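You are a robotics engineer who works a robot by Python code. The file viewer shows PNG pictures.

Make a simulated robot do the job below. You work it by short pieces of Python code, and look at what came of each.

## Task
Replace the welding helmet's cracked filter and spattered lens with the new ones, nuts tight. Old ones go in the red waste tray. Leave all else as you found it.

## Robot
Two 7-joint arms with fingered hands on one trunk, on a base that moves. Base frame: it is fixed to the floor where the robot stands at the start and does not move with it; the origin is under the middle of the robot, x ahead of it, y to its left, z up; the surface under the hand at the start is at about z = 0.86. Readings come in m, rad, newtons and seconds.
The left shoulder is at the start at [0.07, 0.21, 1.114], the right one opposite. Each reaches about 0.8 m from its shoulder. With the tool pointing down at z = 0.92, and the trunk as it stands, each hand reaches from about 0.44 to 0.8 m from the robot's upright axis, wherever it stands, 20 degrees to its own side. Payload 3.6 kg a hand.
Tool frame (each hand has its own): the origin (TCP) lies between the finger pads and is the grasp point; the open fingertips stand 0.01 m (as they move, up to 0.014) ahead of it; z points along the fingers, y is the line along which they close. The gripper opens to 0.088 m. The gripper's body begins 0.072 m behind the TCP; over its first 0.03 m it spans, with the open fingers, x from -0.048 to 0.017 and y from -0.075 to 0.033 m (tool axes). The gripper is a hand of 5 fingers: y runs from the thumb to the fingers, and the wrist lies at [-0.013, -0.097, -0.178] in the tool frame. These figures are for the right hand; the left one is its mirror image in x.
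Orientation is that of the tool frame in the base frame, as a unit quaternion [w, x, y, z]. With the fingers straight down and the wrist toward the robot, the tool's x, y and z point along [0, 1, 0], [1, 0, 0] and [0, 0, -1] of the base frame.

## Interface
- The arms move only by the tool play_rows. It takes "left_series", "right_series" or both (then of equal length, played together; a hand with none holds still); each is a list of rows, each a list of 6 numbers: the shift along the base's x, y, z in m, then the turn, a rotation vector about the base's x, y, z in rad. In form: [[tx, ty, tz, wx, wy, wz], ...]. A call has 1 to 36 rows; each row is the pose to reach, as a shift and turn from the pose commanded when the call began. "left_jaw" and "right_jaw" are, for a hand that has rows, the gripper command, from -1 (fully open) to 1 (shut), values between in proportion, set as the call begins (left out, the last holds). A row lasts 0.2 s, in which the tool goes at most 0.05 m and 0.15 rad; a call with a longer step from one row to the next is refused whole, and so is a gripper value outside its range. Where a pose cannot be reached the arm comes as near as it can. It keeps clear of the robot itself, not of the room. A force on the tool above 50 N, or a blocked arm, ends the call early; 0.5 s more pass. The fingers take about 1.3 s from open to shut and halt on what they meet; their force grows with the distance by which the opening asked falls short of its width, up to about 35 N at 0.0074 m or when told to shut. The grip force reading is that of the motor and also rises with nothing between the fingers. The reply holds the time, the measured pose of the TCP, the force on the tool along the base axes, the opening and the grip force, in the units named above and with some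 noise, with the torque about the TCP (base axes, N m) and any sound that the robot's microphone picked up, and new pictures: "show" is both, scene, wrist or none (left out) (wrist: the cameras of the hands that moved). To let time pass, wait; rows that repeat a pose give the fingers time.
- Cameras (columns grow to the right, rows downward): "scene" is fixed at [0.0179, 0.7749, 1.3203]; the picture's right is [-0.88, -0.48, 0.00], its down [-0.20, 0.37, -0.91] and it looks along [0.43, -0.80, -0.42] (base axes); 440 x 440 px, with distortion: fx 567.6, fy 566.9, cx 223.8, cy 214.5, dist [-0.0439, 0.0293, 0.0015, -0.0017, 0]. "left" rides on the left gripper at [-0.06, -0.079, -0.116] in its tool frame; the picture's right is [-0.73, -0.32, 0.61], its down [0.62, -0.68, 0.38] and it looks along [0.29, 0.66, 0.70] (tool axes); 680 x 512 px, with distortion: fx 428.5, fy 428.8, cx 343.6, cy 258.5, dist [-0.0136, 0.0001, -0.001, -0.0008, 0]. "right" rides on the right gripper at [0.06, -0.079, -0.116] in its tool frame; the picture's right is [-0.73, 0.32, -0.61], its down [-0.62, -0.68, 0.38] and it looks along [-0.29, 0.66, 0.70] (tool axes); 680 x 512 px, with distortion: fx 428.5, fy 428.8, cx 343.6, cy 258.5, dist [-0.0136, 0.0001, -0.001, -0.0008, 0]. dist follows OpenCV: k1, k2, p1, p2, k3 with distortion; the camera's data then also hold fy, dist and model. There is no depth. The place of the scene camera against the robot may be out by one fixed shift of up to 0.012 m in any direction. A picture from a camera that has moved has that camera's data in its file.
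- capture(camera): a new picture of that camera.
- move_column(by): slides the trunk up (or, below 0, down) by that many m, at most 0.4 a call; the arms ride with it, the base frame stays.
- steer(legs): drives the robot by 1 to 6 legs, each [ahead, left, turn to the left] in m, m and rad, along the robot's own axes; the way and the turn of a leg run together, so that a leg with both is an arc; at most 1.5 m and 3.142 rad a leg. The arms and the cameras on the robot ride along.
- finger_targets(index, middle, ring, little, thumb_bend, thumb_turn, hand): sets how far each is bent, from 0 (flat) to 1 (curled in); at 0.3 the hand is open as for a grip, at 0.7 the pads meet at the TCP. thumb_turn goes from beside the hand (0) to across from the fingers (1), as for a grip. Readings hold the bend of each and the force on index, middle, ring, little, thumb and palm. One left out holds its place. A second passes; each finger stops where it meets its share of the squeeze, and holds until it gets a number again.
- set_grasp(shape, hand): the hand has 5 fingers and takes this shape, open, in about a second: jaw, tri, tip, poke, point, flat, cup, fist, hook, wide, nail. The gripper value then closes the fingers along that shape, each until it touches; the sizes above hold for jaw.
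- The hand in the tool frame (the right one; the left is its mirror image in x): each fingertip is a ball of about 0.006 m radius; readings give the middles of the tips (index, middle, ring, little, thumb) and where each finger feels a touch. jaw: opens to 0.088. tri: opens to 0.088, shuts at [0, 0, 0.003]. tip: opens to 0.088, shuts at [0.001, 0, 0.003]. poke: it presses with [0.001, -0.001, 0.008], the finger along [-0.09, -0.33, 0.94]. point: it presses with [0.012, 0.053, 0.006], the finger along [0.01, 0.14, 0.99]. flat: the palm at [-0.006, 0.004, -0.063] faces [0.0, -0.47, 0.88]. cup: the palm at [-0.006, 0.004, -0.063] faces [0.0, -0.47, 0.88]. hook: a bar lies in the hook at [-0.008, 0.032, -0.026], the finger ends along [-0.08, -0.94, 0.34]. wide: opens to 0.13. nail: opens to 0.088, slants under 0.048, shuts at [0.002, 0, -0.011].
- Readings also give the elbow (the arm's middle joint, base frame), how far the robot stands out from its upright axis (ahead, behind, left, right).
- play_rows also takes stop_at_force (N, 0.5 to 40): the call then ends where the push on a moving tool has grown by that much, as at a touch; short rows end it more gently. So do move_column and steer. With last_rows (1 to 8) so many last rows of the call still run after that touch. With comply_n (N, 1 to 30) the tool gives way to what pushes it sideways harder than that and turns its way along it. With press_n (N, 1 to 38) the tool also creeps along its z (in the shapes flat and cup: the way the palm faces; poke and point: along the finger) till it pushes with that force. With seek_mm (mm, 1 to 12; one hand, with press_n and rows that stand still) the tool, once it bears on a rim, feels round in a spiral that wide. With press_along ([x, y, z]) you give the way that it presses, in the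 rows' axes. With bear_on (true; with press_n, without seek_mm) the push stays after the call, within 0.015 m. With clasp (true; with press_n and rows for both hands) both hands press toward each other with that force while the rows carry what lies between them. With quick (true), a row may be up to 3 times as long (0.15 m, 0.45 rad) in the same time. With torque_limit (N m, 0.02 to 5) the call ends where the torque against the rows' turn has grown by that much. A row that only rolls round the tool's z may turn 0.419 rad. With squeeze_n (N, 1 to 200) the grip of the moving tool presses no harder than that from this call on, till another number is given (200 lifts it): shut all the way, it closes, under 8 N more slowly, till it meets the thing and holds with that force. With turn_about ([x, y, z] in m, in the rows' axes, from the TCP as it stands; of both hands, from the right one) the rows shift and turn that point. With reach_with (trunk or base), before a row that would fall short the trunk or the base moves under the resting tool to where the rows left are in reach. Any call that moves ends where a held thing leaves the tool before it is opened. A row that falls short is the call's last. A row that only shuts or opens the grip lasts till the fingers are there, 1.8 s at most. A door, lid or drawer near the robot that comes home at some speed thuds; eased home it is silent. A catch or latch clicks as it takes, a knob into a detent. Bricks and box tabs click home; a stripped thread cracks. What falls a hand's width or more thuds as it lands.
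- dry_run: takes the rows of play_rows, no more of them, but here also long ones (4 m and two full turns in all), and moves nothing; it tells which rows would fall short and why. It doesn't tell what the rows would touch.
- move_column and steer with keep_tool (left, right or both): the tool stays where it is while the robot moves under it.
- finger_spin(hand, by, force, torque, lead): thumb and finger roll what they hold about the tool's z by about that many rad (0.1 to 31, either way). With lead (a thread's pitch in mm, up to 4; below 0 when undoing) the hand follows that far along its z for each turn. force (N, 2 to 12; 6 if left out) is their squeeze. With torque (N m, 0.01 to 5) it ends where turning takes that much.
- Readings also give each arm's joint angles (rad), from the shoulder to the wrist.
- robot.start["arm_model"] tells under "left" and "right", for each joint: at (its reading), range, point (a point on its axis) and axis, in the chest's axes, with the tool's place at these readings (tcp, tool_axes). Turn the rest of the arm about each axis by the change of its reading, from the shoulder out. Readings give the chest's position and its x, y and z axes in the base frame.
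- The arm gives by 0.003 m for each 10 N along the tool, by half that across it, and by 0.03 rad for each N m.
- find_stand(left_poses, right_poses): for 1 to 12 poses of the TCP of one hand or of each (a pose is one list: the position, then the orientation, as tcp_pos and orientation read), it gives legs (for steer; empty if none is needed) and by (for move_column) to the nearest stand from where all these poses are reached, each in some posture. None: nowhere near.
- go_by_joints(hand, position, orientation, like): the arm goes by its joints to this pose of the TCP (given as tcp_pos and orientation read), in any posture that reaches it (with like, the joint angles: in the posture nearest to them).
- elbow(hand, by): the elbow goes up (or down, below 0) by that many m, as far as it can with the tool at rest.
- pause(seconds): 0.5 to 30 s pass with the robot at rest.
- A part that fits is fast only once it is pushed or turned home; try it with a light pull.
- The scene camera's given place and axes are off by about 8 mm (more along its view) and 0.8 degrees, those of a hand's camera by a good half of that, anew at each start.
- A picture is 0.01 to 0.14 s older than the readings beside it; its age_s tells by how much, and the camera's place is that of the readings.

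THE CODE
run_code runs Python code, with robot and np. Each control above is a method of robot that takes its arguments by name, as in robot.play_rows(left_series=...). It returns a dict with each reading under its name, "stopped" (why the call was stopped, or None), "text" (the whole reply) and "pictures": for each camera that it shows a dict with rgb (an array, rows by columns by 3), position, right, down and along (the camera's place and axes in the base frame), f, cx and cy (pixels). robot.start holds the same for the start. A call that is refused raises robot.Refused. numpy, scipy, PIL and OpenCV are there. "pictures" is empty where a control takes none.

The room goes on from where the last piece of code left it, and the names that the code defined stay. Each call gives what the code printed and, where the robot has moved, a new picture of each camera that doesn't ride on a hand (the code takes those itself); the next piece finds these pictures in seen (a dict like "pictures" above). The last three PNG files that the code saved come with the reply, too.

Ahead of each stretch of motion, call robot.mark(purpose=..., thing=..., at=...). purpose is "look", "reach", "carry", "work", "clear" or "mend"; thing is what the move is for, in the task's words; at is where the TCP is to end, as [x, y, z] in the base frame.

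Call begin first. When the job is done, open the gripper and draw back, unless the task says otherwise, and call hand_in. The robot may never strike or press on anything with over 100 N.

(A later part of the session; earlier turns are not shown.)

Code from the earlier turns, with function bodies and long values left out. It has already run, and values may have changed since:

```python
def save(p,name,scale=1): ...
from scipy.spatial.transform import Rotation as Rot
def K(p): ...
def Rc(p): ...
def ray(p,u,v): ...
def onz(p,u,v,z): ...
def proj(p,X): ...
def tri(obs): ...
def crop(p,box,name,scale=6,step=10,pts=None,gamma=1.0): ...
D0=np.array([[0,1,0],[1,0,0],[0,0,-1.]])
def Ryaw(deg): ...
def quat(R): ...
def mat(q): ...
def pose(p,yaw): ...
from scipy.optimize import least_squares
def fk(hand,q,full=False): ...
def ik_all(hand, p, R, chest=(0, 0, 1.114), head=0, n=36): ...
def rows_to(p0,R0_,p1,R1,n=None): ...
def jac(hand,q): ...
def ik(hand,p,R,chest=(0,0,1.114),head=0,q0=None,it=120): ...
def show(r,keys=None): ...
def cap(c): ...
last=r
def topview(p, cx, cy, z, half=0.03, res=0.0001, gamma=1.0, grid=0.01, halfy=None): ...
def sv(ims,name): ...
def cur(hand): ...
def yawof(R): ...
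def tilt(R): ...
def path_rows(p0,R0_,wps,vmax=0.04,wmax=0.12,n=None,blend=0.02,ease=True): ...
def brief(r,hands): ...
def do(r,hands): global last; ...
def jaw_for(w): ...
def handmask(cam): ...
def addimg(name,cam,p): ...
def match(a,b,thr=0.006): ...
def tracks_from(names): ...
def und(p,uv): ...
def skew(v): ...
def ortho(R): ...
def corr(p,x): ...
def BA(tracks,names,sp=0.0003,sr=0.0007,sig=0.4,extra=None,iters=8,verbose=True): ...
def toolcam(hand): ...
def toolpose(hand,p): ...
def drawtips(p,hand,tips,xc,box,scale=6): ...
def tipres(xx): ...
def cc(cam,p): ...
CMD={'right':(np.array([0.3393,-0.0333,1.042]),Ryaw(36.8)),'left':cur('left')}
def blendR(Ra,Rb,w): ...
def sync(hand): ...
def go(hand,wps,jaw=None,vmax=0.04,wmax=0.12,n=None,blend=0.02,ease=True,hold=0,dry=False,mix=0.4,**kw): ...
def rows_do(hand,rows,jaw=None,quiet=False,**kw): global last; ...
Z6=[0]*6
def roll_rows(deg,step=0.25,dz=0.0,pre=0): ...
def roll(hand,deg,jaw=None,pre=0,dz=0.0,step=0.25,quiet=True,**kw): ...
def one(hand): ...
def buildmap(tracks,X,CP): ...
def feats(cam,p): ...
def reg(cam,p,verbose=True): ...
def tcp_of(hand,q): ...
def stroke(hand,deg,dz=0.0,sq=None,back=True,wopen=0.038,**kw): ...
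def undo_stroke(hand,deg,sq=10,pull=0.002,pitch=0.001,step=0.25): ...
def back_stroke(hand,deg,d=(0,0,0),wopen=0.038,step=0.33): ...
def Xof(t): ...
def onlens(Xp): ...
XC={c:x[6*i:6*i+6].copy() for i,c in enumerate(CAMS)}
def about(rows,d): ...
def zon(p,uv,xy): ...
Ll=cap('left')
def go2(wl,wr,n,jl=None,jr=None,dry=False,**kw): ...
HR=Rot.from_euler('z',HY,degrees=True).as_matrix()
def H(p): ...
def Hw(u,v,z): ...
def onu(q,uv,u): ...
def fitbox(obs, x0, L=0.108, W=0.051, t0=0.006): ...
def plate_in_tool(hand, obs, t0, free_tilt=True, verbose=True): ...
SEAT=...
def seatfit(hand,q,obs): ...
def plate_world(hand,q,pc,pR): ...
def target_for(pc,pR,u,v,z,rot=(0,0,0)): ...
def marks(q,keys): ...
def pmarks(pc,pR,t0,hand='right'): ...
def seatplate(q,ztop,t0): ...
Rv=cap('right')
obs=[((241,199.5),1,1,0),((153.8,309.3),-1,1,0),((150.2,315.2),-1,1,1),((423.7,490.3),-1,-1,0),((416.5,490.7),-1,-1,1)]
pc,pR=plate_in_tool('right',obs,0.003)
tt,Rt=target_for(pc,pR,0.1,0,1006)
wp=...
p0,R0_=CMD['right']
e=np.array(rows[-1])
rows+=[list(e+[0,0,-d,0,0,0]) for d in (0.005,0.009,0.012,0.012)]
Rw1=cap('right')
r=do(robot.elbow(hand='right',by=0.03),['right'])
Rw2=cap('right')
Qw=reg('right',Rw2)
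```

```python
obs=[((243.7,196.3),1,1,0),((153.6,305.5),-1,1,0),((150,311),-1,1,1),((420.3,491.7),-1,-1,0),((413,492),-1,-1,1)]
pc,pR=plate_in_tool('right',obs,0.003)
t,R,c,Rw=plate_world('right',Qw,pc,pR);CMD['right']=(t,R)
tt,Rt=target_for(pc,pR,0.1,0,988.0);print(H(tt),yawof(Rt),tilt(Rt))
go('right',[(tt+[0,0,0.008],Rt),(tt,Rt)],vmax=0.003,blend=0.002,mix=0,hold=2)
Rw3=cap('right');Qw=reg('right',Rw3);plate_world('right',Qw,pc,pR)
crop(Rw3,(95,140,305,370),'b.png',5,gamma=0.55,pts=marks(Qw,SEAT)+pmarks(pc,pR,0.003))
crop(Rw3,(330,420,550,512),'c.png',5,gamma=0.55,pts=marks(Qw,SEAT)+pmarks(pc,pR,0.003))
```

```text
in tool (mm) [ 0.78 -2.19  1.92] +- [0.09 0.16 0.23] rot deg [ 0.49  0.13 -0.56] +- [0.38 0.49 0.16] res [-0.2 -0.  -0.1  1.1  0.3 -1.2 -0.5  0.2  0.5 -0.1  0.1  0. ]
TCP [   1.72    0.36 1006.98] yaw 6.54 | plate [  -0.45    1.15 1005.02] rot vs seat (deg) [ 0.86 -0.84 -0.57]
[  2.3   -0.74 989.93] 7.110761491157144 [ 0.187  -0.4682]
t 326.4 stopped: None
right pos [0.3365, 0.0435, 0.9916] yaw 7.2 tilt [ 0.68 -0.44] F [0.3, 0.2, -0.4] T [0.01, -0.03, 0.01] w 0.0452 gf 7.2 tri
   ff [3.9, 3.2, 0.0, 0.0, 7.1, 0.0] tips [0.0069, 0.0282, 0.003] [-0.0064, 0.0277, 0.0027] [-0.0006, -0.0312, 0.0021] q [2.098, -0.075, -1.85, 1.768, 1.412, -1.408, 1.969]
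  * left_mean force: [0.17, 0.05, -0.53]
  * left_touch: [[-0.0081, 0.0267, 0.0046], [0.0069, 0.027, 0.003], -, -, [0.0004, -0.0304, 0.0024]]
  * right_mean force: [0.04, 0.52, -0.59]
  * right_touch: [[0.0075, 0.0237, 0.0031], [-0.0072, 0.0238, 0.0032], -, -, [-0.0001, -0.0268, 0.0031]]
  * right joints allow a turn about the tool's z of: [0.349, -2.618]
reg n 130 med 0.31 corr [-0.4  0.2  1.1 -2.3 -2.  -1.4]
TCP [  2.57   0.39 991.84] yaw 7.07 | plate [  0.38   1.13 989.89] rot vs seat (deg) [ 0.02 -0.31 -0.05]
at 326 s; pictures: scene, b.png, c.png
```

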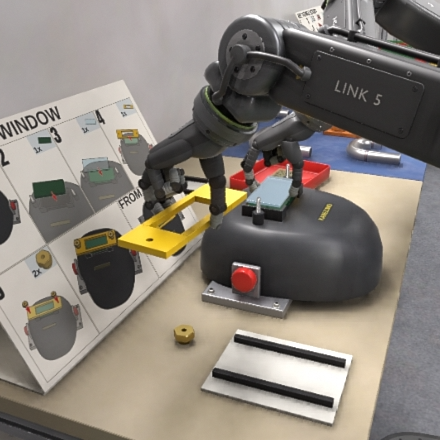

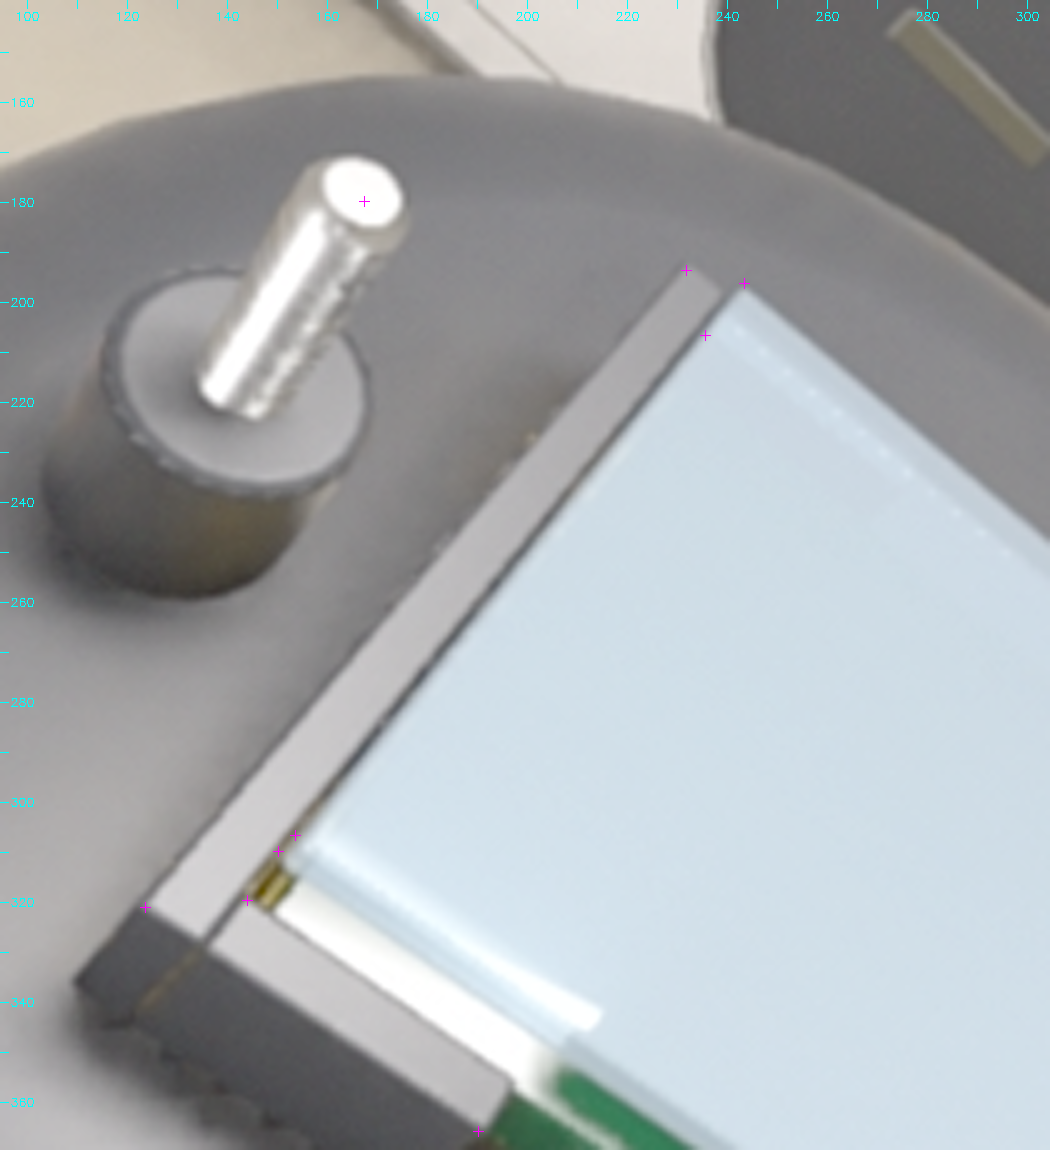

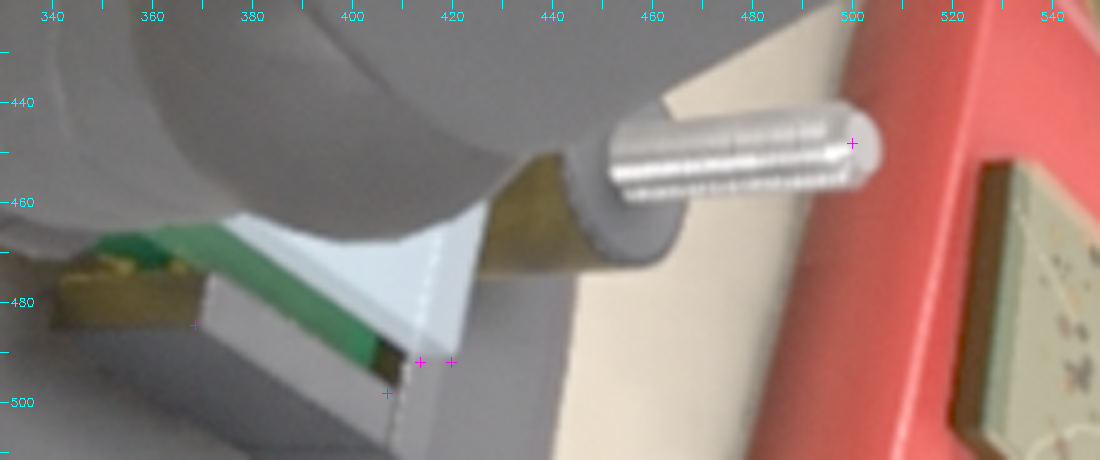

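```python
obs=[((243.5,196.7),1,1,0),((154.5,307.5),-1,1,0),((151,313),-1,1,1),((421.3,490.7),-1,-1,0),((414,491),-1,-1,1)]
pc,pR=plate_in_tool('right',obs,0.003)
Qs=seatfit('right',Qw,dict(FLo=(231.5,192.3),NLo=(123,320.7),NLi=(143.7,319),NRi=(409,497.3),NRe=(369.5,484),sL=(167,178.3),sR=(501,449)))
t,R,c,Rw=plate_world('right',Qs,pc,pR)
for su,sv_ in [(1,1),(-1,1),(1,-1),(-1,-1)]: print(su,sv_,H(c+Rw@np.array([su*0.0255,sv_*0.054,-0.003])))
```

```text
in tool (mm) [ 0.51 -2.14  1.85] +- [0.09 0.16 0.23] rot deg [ 0.75  0.18 -0.02] +- [0.37 0.48 0.15] res [-0.2 -0.  -0.   1.1  0.1 -1.2 -0.5  0.2  0.5 -0.1  0.2  0. ]
FLo [ 30.43  58.94 982.3 ]; NLo [-30.03  58.74 982.3 ]; NLi [-26.41  54.78 982.3 ]; NRi [-25.85 -55.44 982.3 ]; NRe [-29.67 -36.8  982.3 ]; sL [   0.29   74.37 1004.5 ]; sR [   0.02  -74.6  1004.5 ]; 
seatfit [-0.19  0.24  0.7  -0.79 -0.09  0.95] [ 0.2  0.2  0.2 -0.3 -0.  -0.  -0.9  0.8  0.   0.5  0.1 -0.   0.4 -1.1]
TCP [  2.7    0.13 991.1 ] yaw 7.00 | plate [  0.57   0.61 989.23] rot vs seat (deg) [ 0.31 -0.25  0.43]
1 1 [ 25.67  54.82 986.63]
-1 1 [-25.33  54.43 986.41]
1 -1 [ 26.49 -53.18 986.05]
-1 -1 [-24.51 -53.57 985.83]
at 326 s; pictures: none, as the robot has not moved
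```

```python
CMD['right']=(t,R)
Rt=Rot.from_euler('z',-0.3,degrees=True).as_matrix()@R
p1=t+HR@np.array([-0.00045,-0.0007,-0.0015]);p2=t+HR@np.array([-0.00045,-0.0007,-0.0072])
go('right',[(p1,Rt),(p2,Rt)],vmax=0.0009,ease=False,blend=0.0005,stop_at_force=3,hold=2,mix=0)
Rx=cap('right');Qx=reg('right',Rx);t,R=tcp_of('right',Qx);print(H(t),yawof(R),tilt(R))
crop(Rx,(95,140,305,370),'b.png',5,gamma=0.55,pts=marks(Qx,SEAT)+seatplate(Qx,983,3))
crop(Rx,(330,420,550,512),'c.png',5,gamma=0.55,pts=marks(Qx,SEAT)+seatplate(Qx,983,3))
```

```text
t 329.1 stopped: stopped in row 11 (right hand): the force on the tool changed by as much as was asked; the commanded pose now lies on the row's line, as far along as the tool got
right pos [0.3344, 0.042, 0.9856] yaw 6.5 tilt [ 0.2  -0.64] F [-0.3, 0.7, 0.6] T [0.0, 0.03, -0.02] w 0.0452 gf 7.0 tri
   ff [3.7, 3.2, 0.1, 0.0, 7.3, 0.0] tips [0.0069, 0.0282, 0.003] [-0.0064, 0.0277, 0.0027] [-0.0006, -0.0312, 0.0021] q [2.086, -0.079, -1.857, 1.766, 1.412, -1.41, 1.977]
  * left_mean force: [-0.09, -0.46, -0.88]
  * left_touch: [[-0.0077, 0.0269, 0.004], [0.0069, 0.0259, 0.0042], -, -, [0.0006, -0.0311, 0.003]]
  * right_mean force: [0.81, 0.9, 3.44]
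  * right_touch: [[0.0072, 0.0242, 0.0027], [-0.0071, 0.0241, 0.0027], -, -, [0.0001, -0.0269, 0.003]]
  * right joints allow a turn about the tool's z of: [0.349, -2.618]
  * stopped in row 11 (right hand): the force on the tool changed by as much as was asked; the commanded pose now lies on the row's line, as far along as the tool got
reg n 120 med 0.33 corr [-0.2 -0.7  1.   0.5 -2.6  0.9]
[  1.97  -1.18 984.96] 6.653017701271456 [ 0.1608 -0.6561]
at 329 s; pictures: scene, b.png, c.png
```

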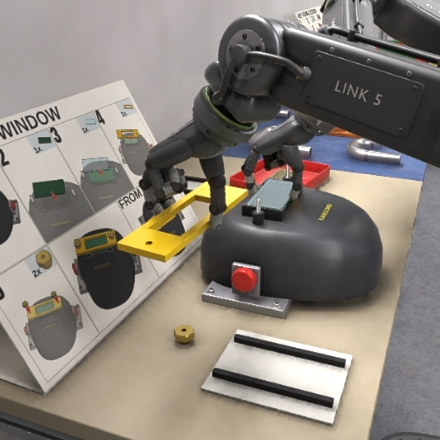

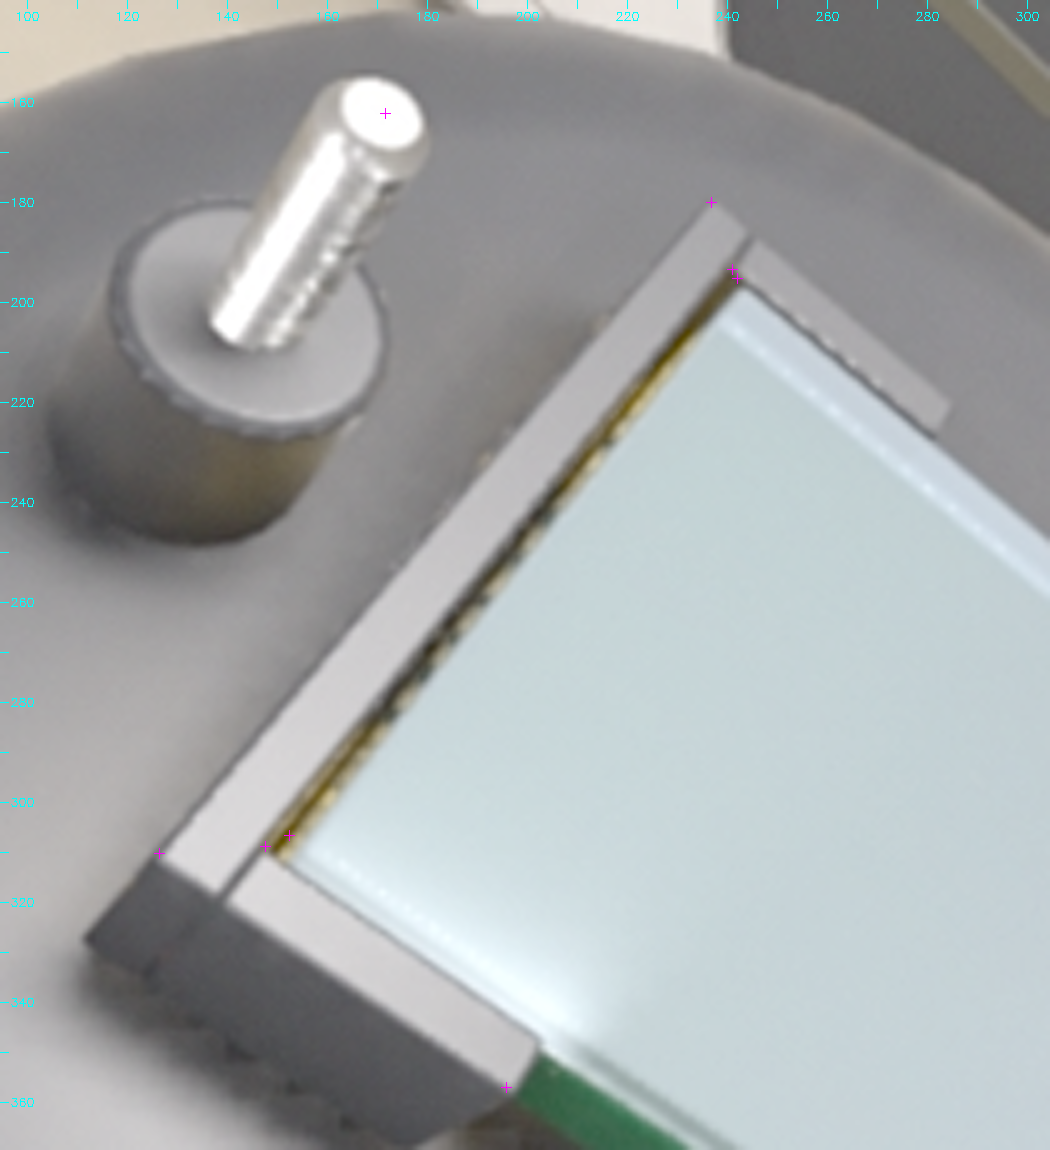

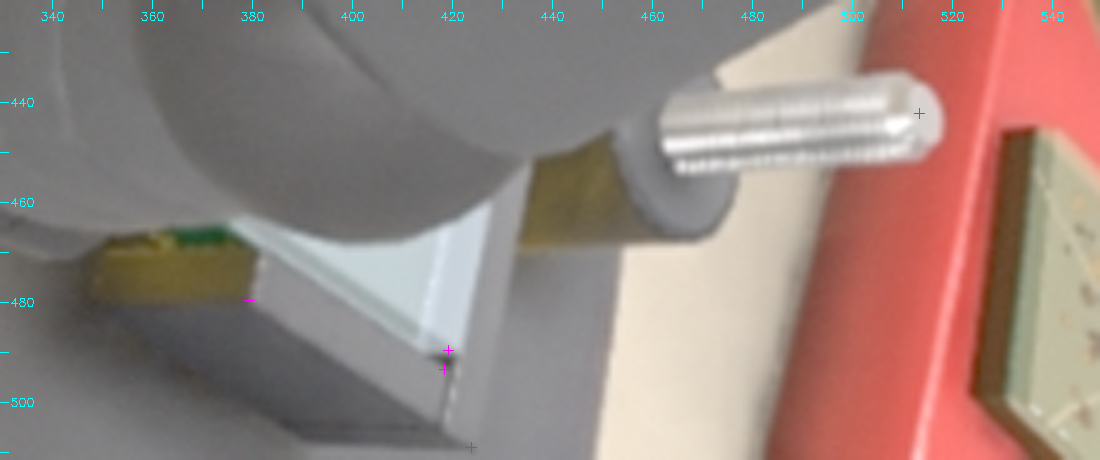

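```python
CMD['right']=(t,R)
robot.mark(purpose='clear',thing='new lens',at=[0.37,-0.03,1.06])
rows_do('right',[Z6],jaw=jaw_for(0.068),quiet=True);one('right')
go('right',[(t+[0,0,0.04],R),([0.37,-0.03,1.06],Ryaw(14))],vmax=0.025,blend=0.015,mix=0.4)
Ry=cap('right');save(Ry,'a.png',1.5)
Qy=reg('right',Ry)
crop(Ry,(50,310,250,490),'b.png',6,gamma=0.55,pts=[proj(Qy,Hw(su*25.5,sv*54,983))[0] for su in (1,-1) for sv in (1,-1)]) if False else crop(Ry,(50,310,250,490),'b.png',6,gamma=0.55,pts=[proj(Qy,Hw(a*25.5,b*54,983))[0] for a in (1,-1) for b in (1,-1)])
crop(seen['scene'],(225,150,325,240),'c.png',9,gamma=0.6) if False else crop(cap('scene'),(225,150,325,240),'c.png',9,gamma=0.6)
```

```text
t 330.7 [0.3346, 0.042, 0.9854] yaw 6.5 [ 0.2 -0.6] F [-0.6, 0.6, 0.1] Tz 0.0 w 0.0684 gf 0.0  
t 332.9 stopped: None
right pos [0.3713, -0.0298, 1.0591] yaw 13.8 tilt [-0.16 -0.02] F [-0.6, 0.6, -0.5] T [0.01, -0.01, 0.03] w 0.0684 gf 0.0 tri
   ff [0.1, 0.0, 0.0, 0.0, 0.1, 0.1] tips [0.0066, 0.0402, 0.0032] [-0.0069, 0.0395, 0.0025] [0.0001, -0.0405, 0.0029] q [2.367, 0.206, -1.963, 1.934, 1.583, -1.183, 1.7]
  * left_touch: [[-0.0078, 0.0271, 0.0042], [0.008, 0.0272, 0.0031], -, -, [-0.0009, -0.031, 0.002]]
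  * right joints allow a turn about the tool's z of: [0.873, -2.269]
reg n 157 med 0.25 corr [ 0.6  0.1  0.2  0.1 -0.  -0.4]
at 333 s; pictures: scene, a.png, b.png, c.png
```

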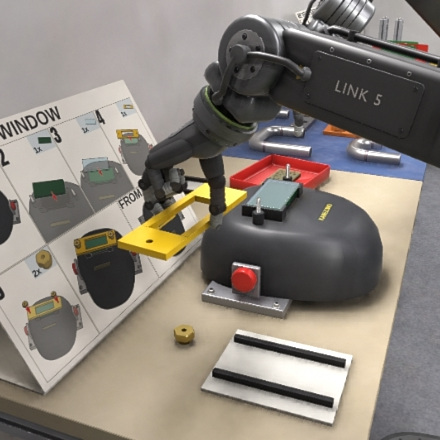

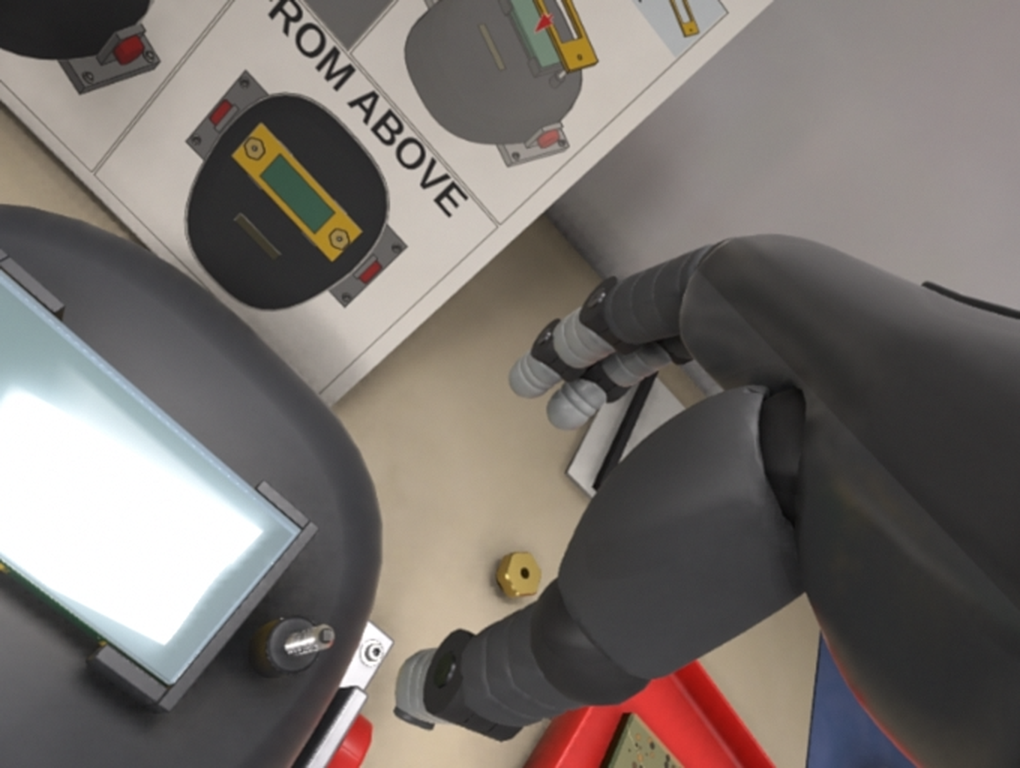

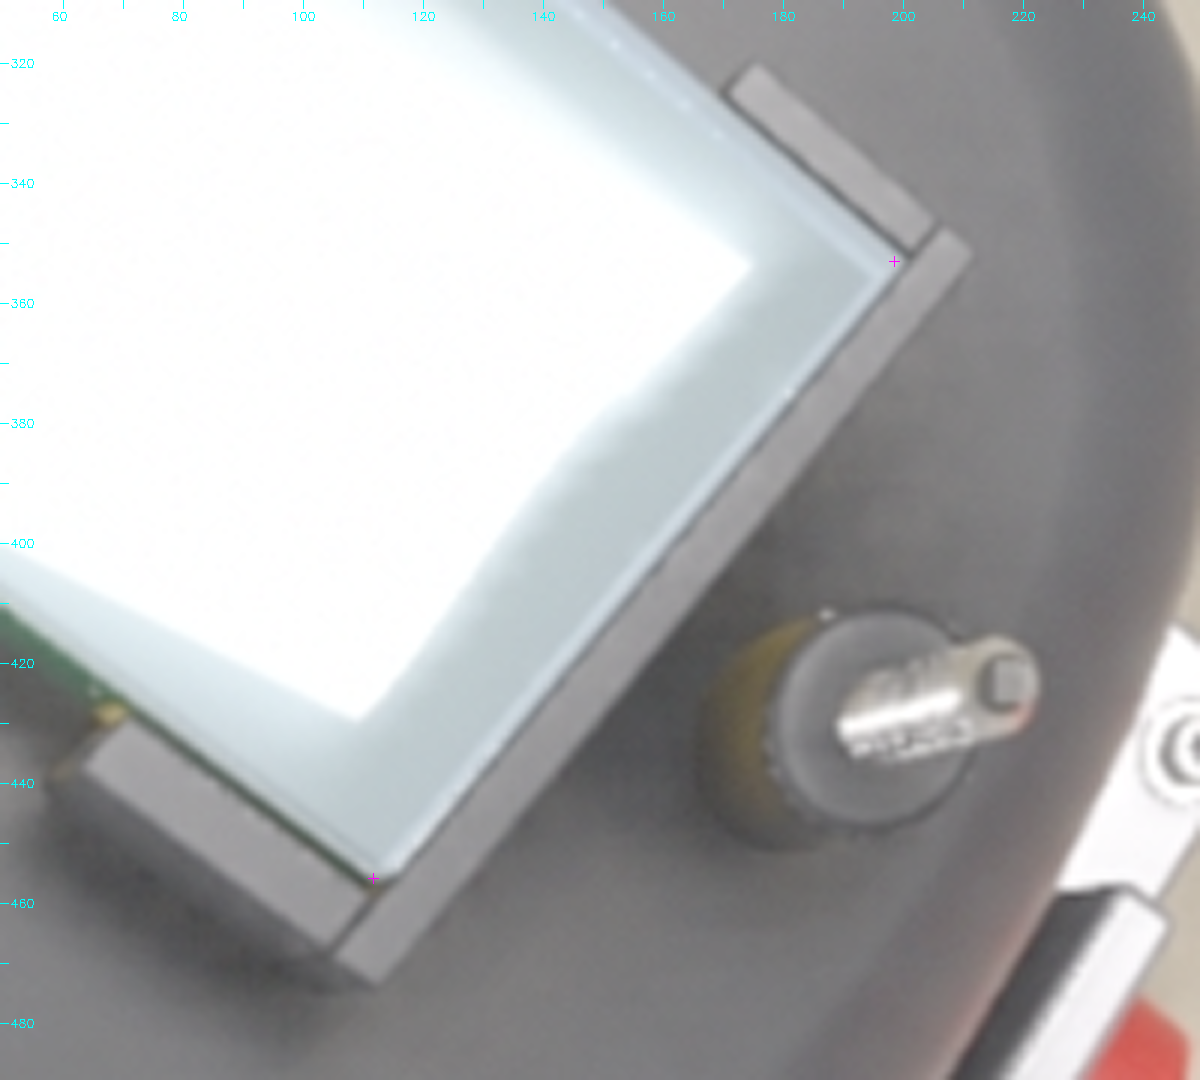

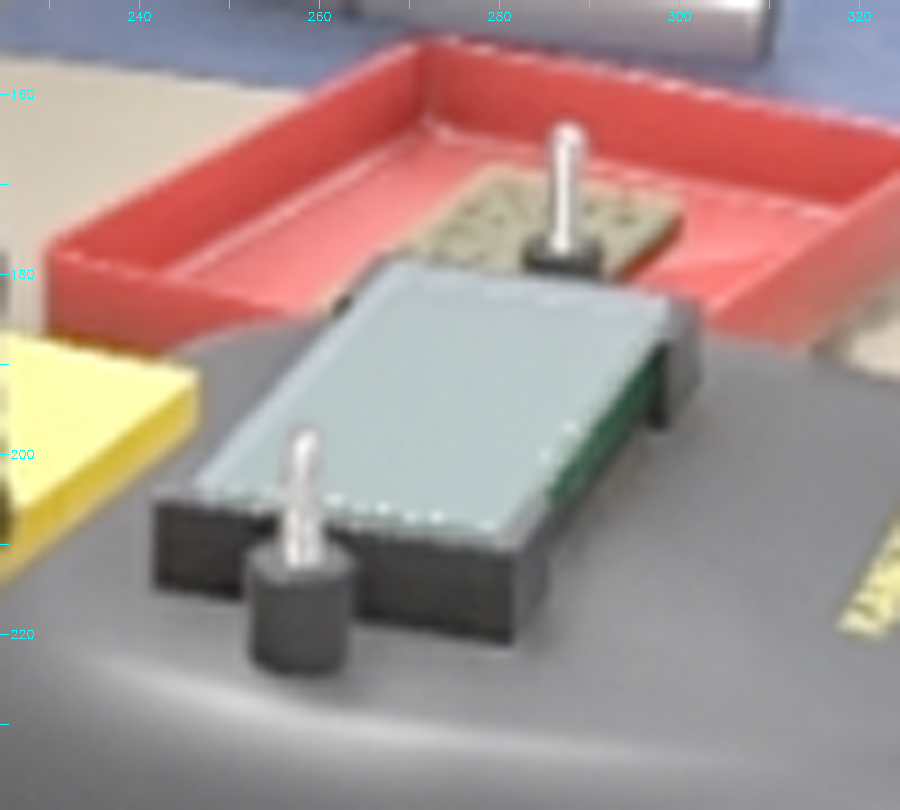

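```python
robot.mark(purpose='reach',thing='right nut',at=[0.489,-0.125,0.875])
do(robot.set_grasp(shape='tip',hand='right'),['right'])
go('right',[([0.46,-0.11,1.04],Ryaw(26)),([0.489,-0.125,0.915],Ryaw(32))],vmax=0.035,jaw=jaw_for(0.042))
Rz=cap('right')
robot.mark(purpose='carry',thing='window frame',at=[0.3325,0.0415,0.990])
wl=[([0.332,0.10,1.05],Ryaw(6)),([0.3325,0.0415,1.038],Ryaw(6.6))]
p0,R0_=CMD['left']
rows=path_rows(p0,R0_,wl,vmax=0.03,blend=0.02);e=np.array(rows[-1]);rows+=[list(e+[0,0,-d,0,0,0]) for d in (0.007,0.013,0.017,0.017)]
r=rows_do('left',rows);CMD['left']=(np.array([0.3325,0.0415,1.021]),Ryaw(6.6))
Lo=cap('left');save(Lo,'a.png',1.5)
crop(Lo,(480,110,680,280),'b.png',6)
crop(Lo,(190,390,330,512),'c.png',7)
```

```text
t 333.8 stopped: None
right pos [0.3714, -0.0298, 1.0591] yaw 13.8 tilt [0. 0.] F [0.4, -0.4, -0.1] T [-0.01, 0.01, 0.0] w 0.081 gf 0.0 tip
   ff [0.0, 0.0, 0.1, 0.1, 0.0, 0.0] tips [-0.0005, 0.0484, 0.0021] [-0.0075, -0.003, -0.0377] [-0.0003, -0.0501, 0.0006] q [2.367, 0.206, -1.963, 1.934, 1.583, -1.185, 1.7]
  * left_touch: [[-0.0071, 0.0273, 0.0042], [0.008, 0.0264, 0.0028], -, -, [-0.0004, -0.031, 0.0028]]
t 336.4 stopped: None
right pos [0.488, -0.1217, 0.9169] yaw 31.9 tilt [ 0.1  -0.06] F [0.0, 0.1, 0.1] T [-0.01, -0.03, 0.0] w 0.042 gf 0.0 tip
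   ff [0.0, 0.0, 0.1, 0.0, 0.0, 0.1] tips [-0.0004, 0.0271, 0.0037] [-0.0078, -0.0027, -0.0386] [-0.0003, -0.0277, 0.0019] q [2.025, 0.548, -2.213, 1.901, 1.133, -0.77, 1.288]
  * left_touch: [[-0.0077, 0.0272, 0.0044], [0.0086, 0.027, 0.0031], -, -, [0.0003, -0.0312, 0.0036]]
  * right joints allow a turn about the tool's z of: [1.745, -0.349]
t 339.4 stopped: None
left pos [0.3312, 0.0422, 1.0181] yaw 6.6 tilt [0.24 0.09] F [-0.1, -0.3, -0.2] T [0.03, 0.03, -0.02] w 0.0546 gf 14.0 tri
   ff [6.0, 7.2, 0.0, 0.0, 13.2, 0.1] tips [-0.0079, 0.0314, 0.0043] [0.0078, 0.0314, 0.0023] [-0.0001, -0.0338, 0.0033] q [-0.693, 2.391, 0.93, 2.351, 1.34, -1.037, 1.496]
  * left_touch: [[-0.008, 0.0274, 0.004], [0.0079, 0.0271, 0.0039], -, -, [0.0002, -0.0309, 0.0031]]
  * left joints allow a turn about the tool's z of: [2.269, -0.524]
at 339 s; pictures: scene, a.png, b.png, c.png
```

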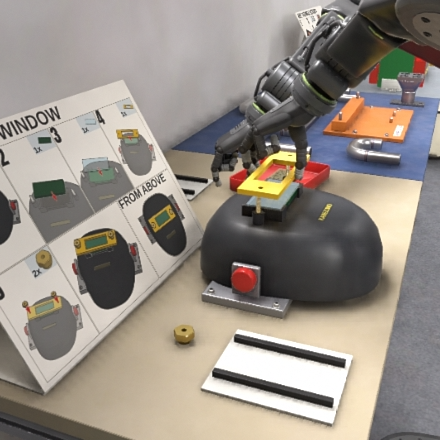

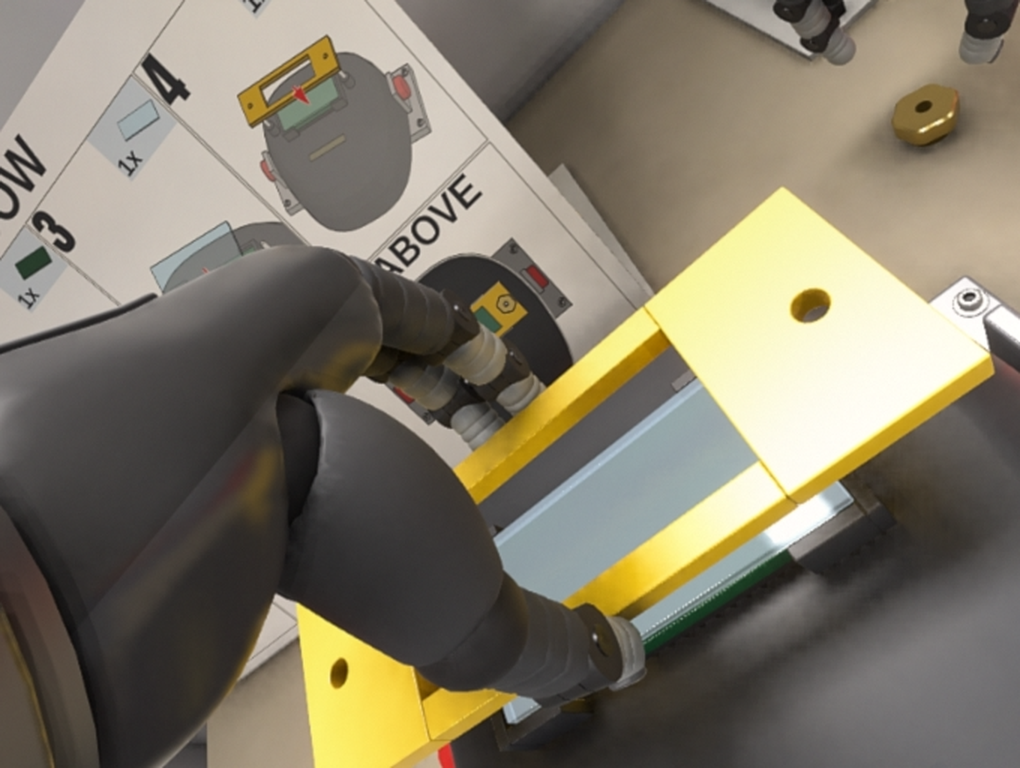

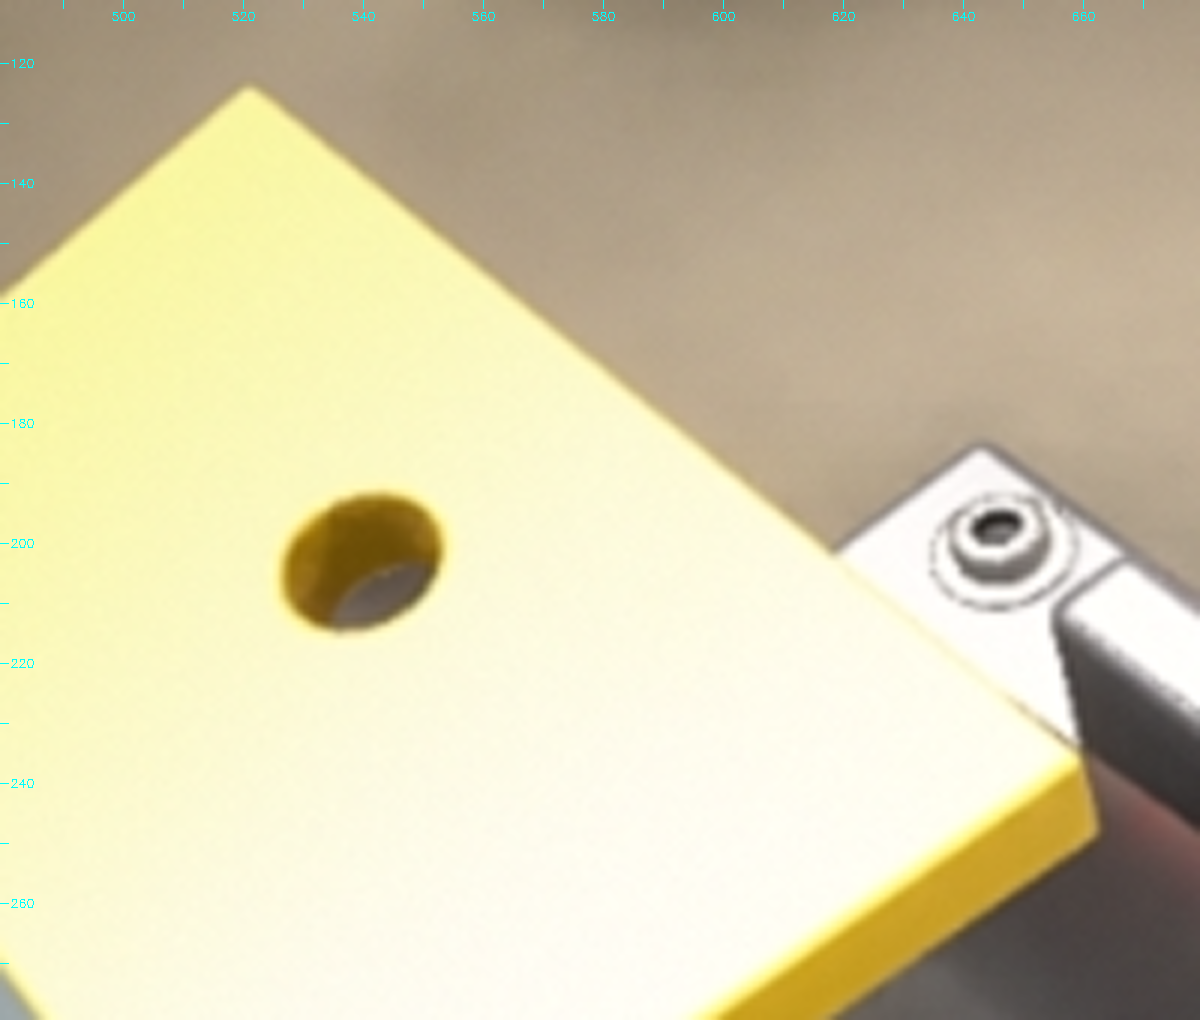

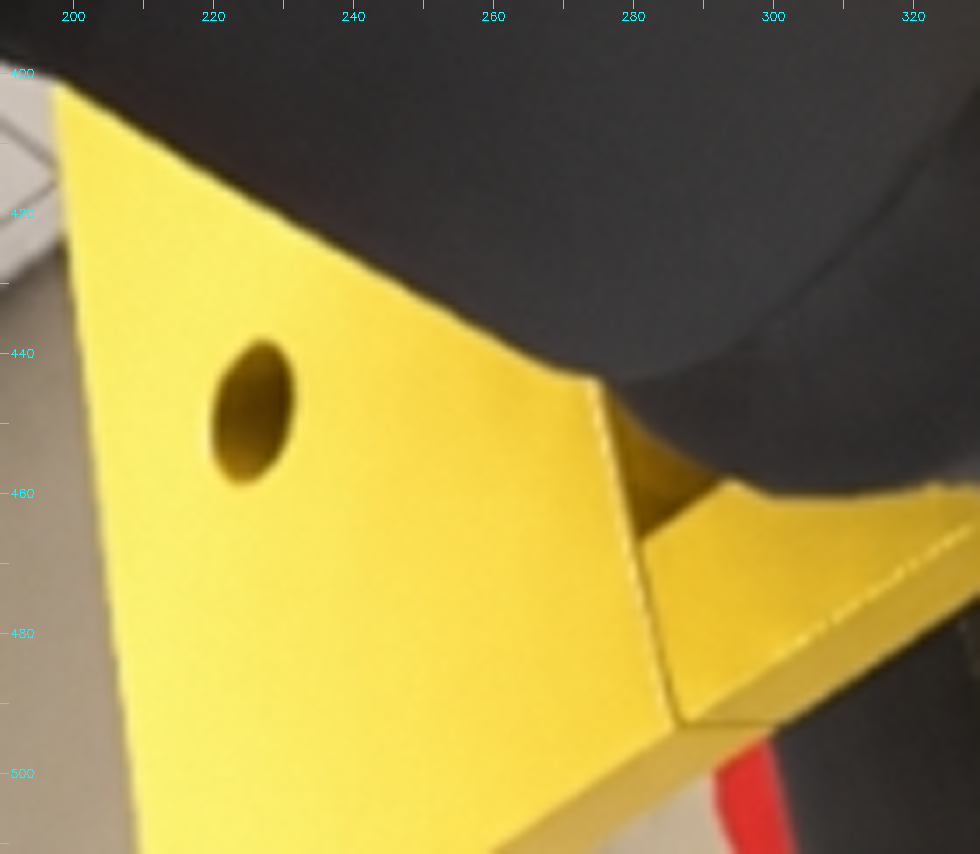

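```python
def body_in_tool(hand,obs,verbose=True):
    tc=corr(toolcam(hand),XC[hand])
    def Rm_(z): return D0.T@Rot.from_rotvec(z[3:6]).as_matrix()
    def f(z): return np.r_[np.concatenate([proj(tc,z[:3]+Rm_(z)@(np.array(p)/1000))[0]-uv for uv,p in obs])/0.4,z[3:5]/0.03]
    s=least_squares(f,np.zeros(6),x_scale=1e-3);sd=np.sqrt(np.diag(np.linalg.inv(s.jac.T@s.jac)))
    if verbose: print('in tool (mm)',(s.x[:3]*1000).round(2),'+-',(sd[:3]*1000).round(2),'rot deg',np.degrees(s.x[3:]).round(2),'+-',np.degrees(sd[3:]).round(2),'res',(s.fun*0.4).round(1))
    return s.x[:3],Rm_(s.x)
FP=[(0,-74,0),(0,74,0),(29,-88,0),(-29,-88,0),(-29,-88,-8),(-29,48,0),(-29,48,-8)]
fobs=list(zip([(539.9,203.1),(225.7,448.4),(521,123.3),(659.7,235.5),(662.7,248),(287,493),(300.5,493.3)],FP))
fc,fR=body_in_tool('left',fobs)
Qo_=reg('left',Lo);t,R,c,Rw=plate_world('left',Qo_,fc,fR)
print('holes',H(c+Rw@[0,-0.074,-0.008]),H(c+Rw@[0,0.074,-0.008]))
Ql_=reg('left',Ll);print('studs in Ll',H(onz(Ql_,522.8,179.3,1.0045)),H(onz(Ql_,198.5,442.5,1.0045)))
crop(Ll,(490,150,580,230),'a.png',8,pts=marks(Ql_,['sR']))
crop(Ll,(180,410,250,470),'b.png',10,pts=marks(Ql_,['sL']))
crop(Lo,(500,300,620,400),'c.png',8,gamma=0.55,pts=marks(Qo_,SEAT))
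```

```text
in tool (mm) [ 0.86 -1.73 -2.35] +- [0.07 0.07 0.11] rot deg [-0.41 -0.06  0.19] +- [0.17 0.25 0.08] res [-0.7  0.  -0.4 -0.1 -0.2  0.4  0.3 -0.2  0.4  0.1 -1.   0.   1.5 -0.3 -0.1 -0. ]
reg n 148 med 0.37 corr [ 0.6  0.1 -0.3  0.5 -1.   1.6]
TCP [  -0.82    0.21 1018.14] yaw 6.51 | plate [  -2.56    1.07 1020.49] rot vs seat (deg) [-0.28 -0.19  0.15]
holes [  -2.34  -72.97 1012.84] [  -2.73   75.03 1012.13]
reg n 141 med 0.42 corr [ 1.3  0.7 -0.1 -0.8  1.5  1.6]
studs in Ll [   0.71  -73.91 1004.5 ] [  -0.44   73.41 1004.5 ]
at 339 s; pictures: a.png, b.png, c.png
```

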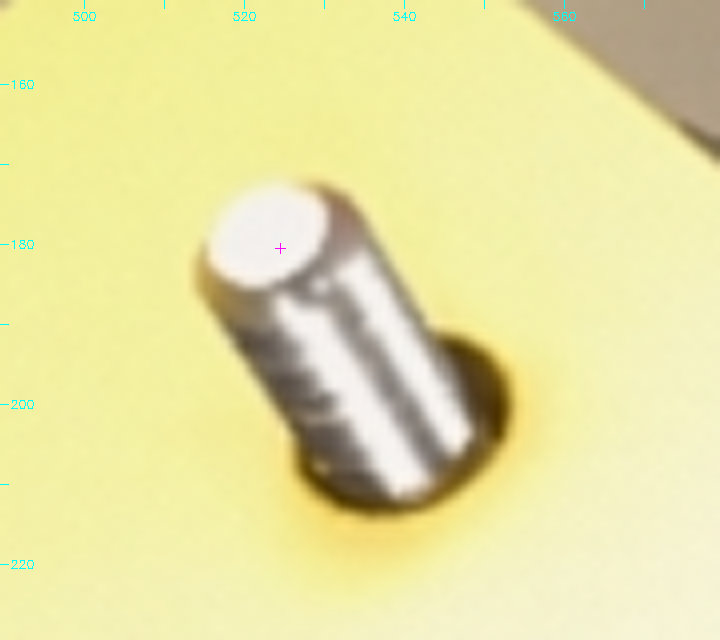

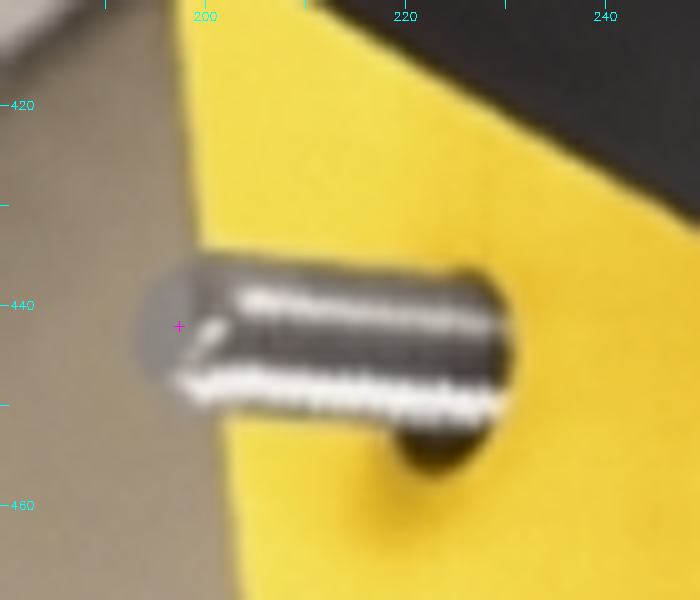

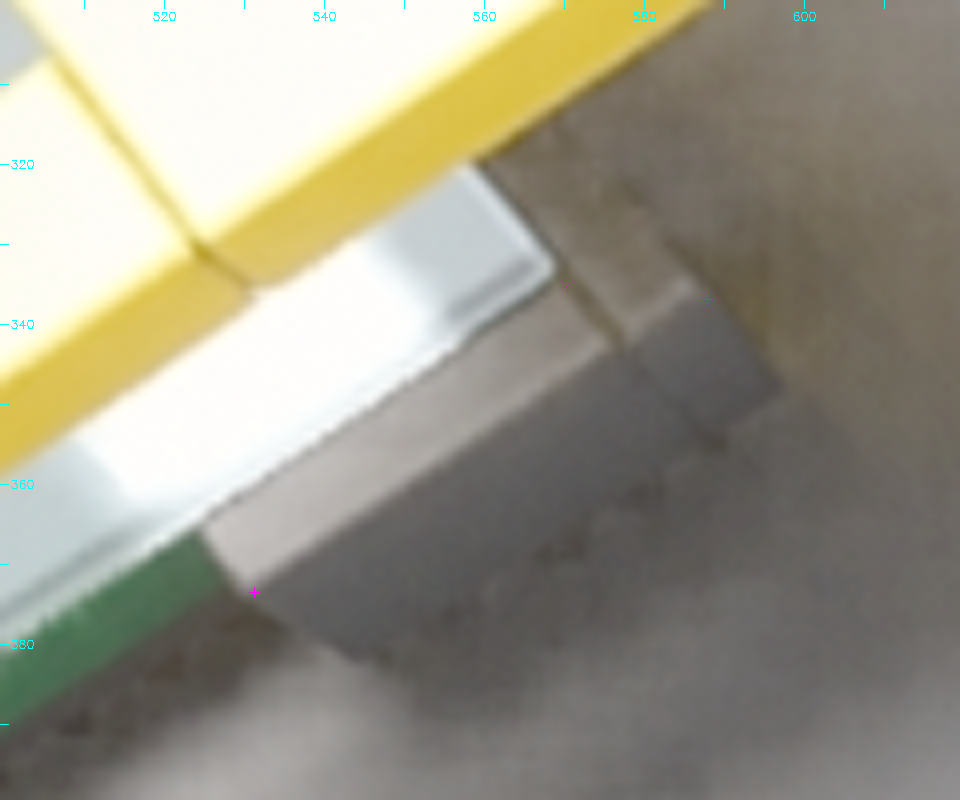

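```python
CMD['left']=(t,R)
tt,Rt=target_for(fc,fR,0.15,0,1015.5,rot=(0,0,0.17))
go('left',[(tt+[0,0,0.002],Rt),(tt,Rt)],vmax=0.002,blend=0.001,mix=0,hold=2)
Lp=cap('left');Qp_=reg('left',Lp);t,R,c,Rw=plate_world('left',Qp_,fc,fR)
print('holes',H(c+Rw@[0,-0.074,-0.008]),H(c+Rw@[0,0.074,-0.008]))
def fmarks(fc,fR):
    tc=corr(toolcam('left'),XC['left']);return [proj(tc,fc+fR@(np.array(p)/1000))[0] for p in FP]
crop(Lp,(480,110,680,280),'b.png',6,pts=fmarks(fc,fR))
crop(Lp,(190,390,330,512),'c.png',7,pts=fmarks(fc,fR))
```

```text
t 340.9 stopped: None
left pos [0.3349, 0.0424, 1.0151] yaw 6.6 tilt [-0.1  0.4] F [0.2, -0.2, -0.1] T [-0.04, -0.01, -0.01] w 0.0546 gf 14.4 tri
   ff [6.0, 7.1, 0.1, 0.1, 13.2, 0.0] tips [-0.0079, 0.0314, 0.0043] [0.0078, 0.0314, 0.0023] [-0.0001, -0.0338, 0.0033] q [-0.703, 2.405, 0.925, 2.34, 1.332, -1.035, 1.499]
  * left_mean force: [-0.15, 0.09, -0.11]
  * left_touch: [[-0.0077, 0.0269, 0.0044], [0.0075, 0.0269, 0.0035], -, -, [0.001, -0.031, 0.0022]]
  * right_mean force: [-0.24, 0.03, -0.16]
  * left joints allow a turn about the tool's z of: [2.269, -0.524]
reg n 149 med 0.33 corr [ 1.6  0.7 -0.5 -1.1  0.8  2.1]
TCP [   1.67   -0.39 1014.25] yaw 6.53 | plate [  -0.06    0.45 1016.61] rot vs seat (deg) [0.14 0.04 0.16]
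holes [   0.14  -73.53 1008.44] [  -0.28   74.47 1008.78]
at 341 s; pictures: scene, b.png, c.png
```

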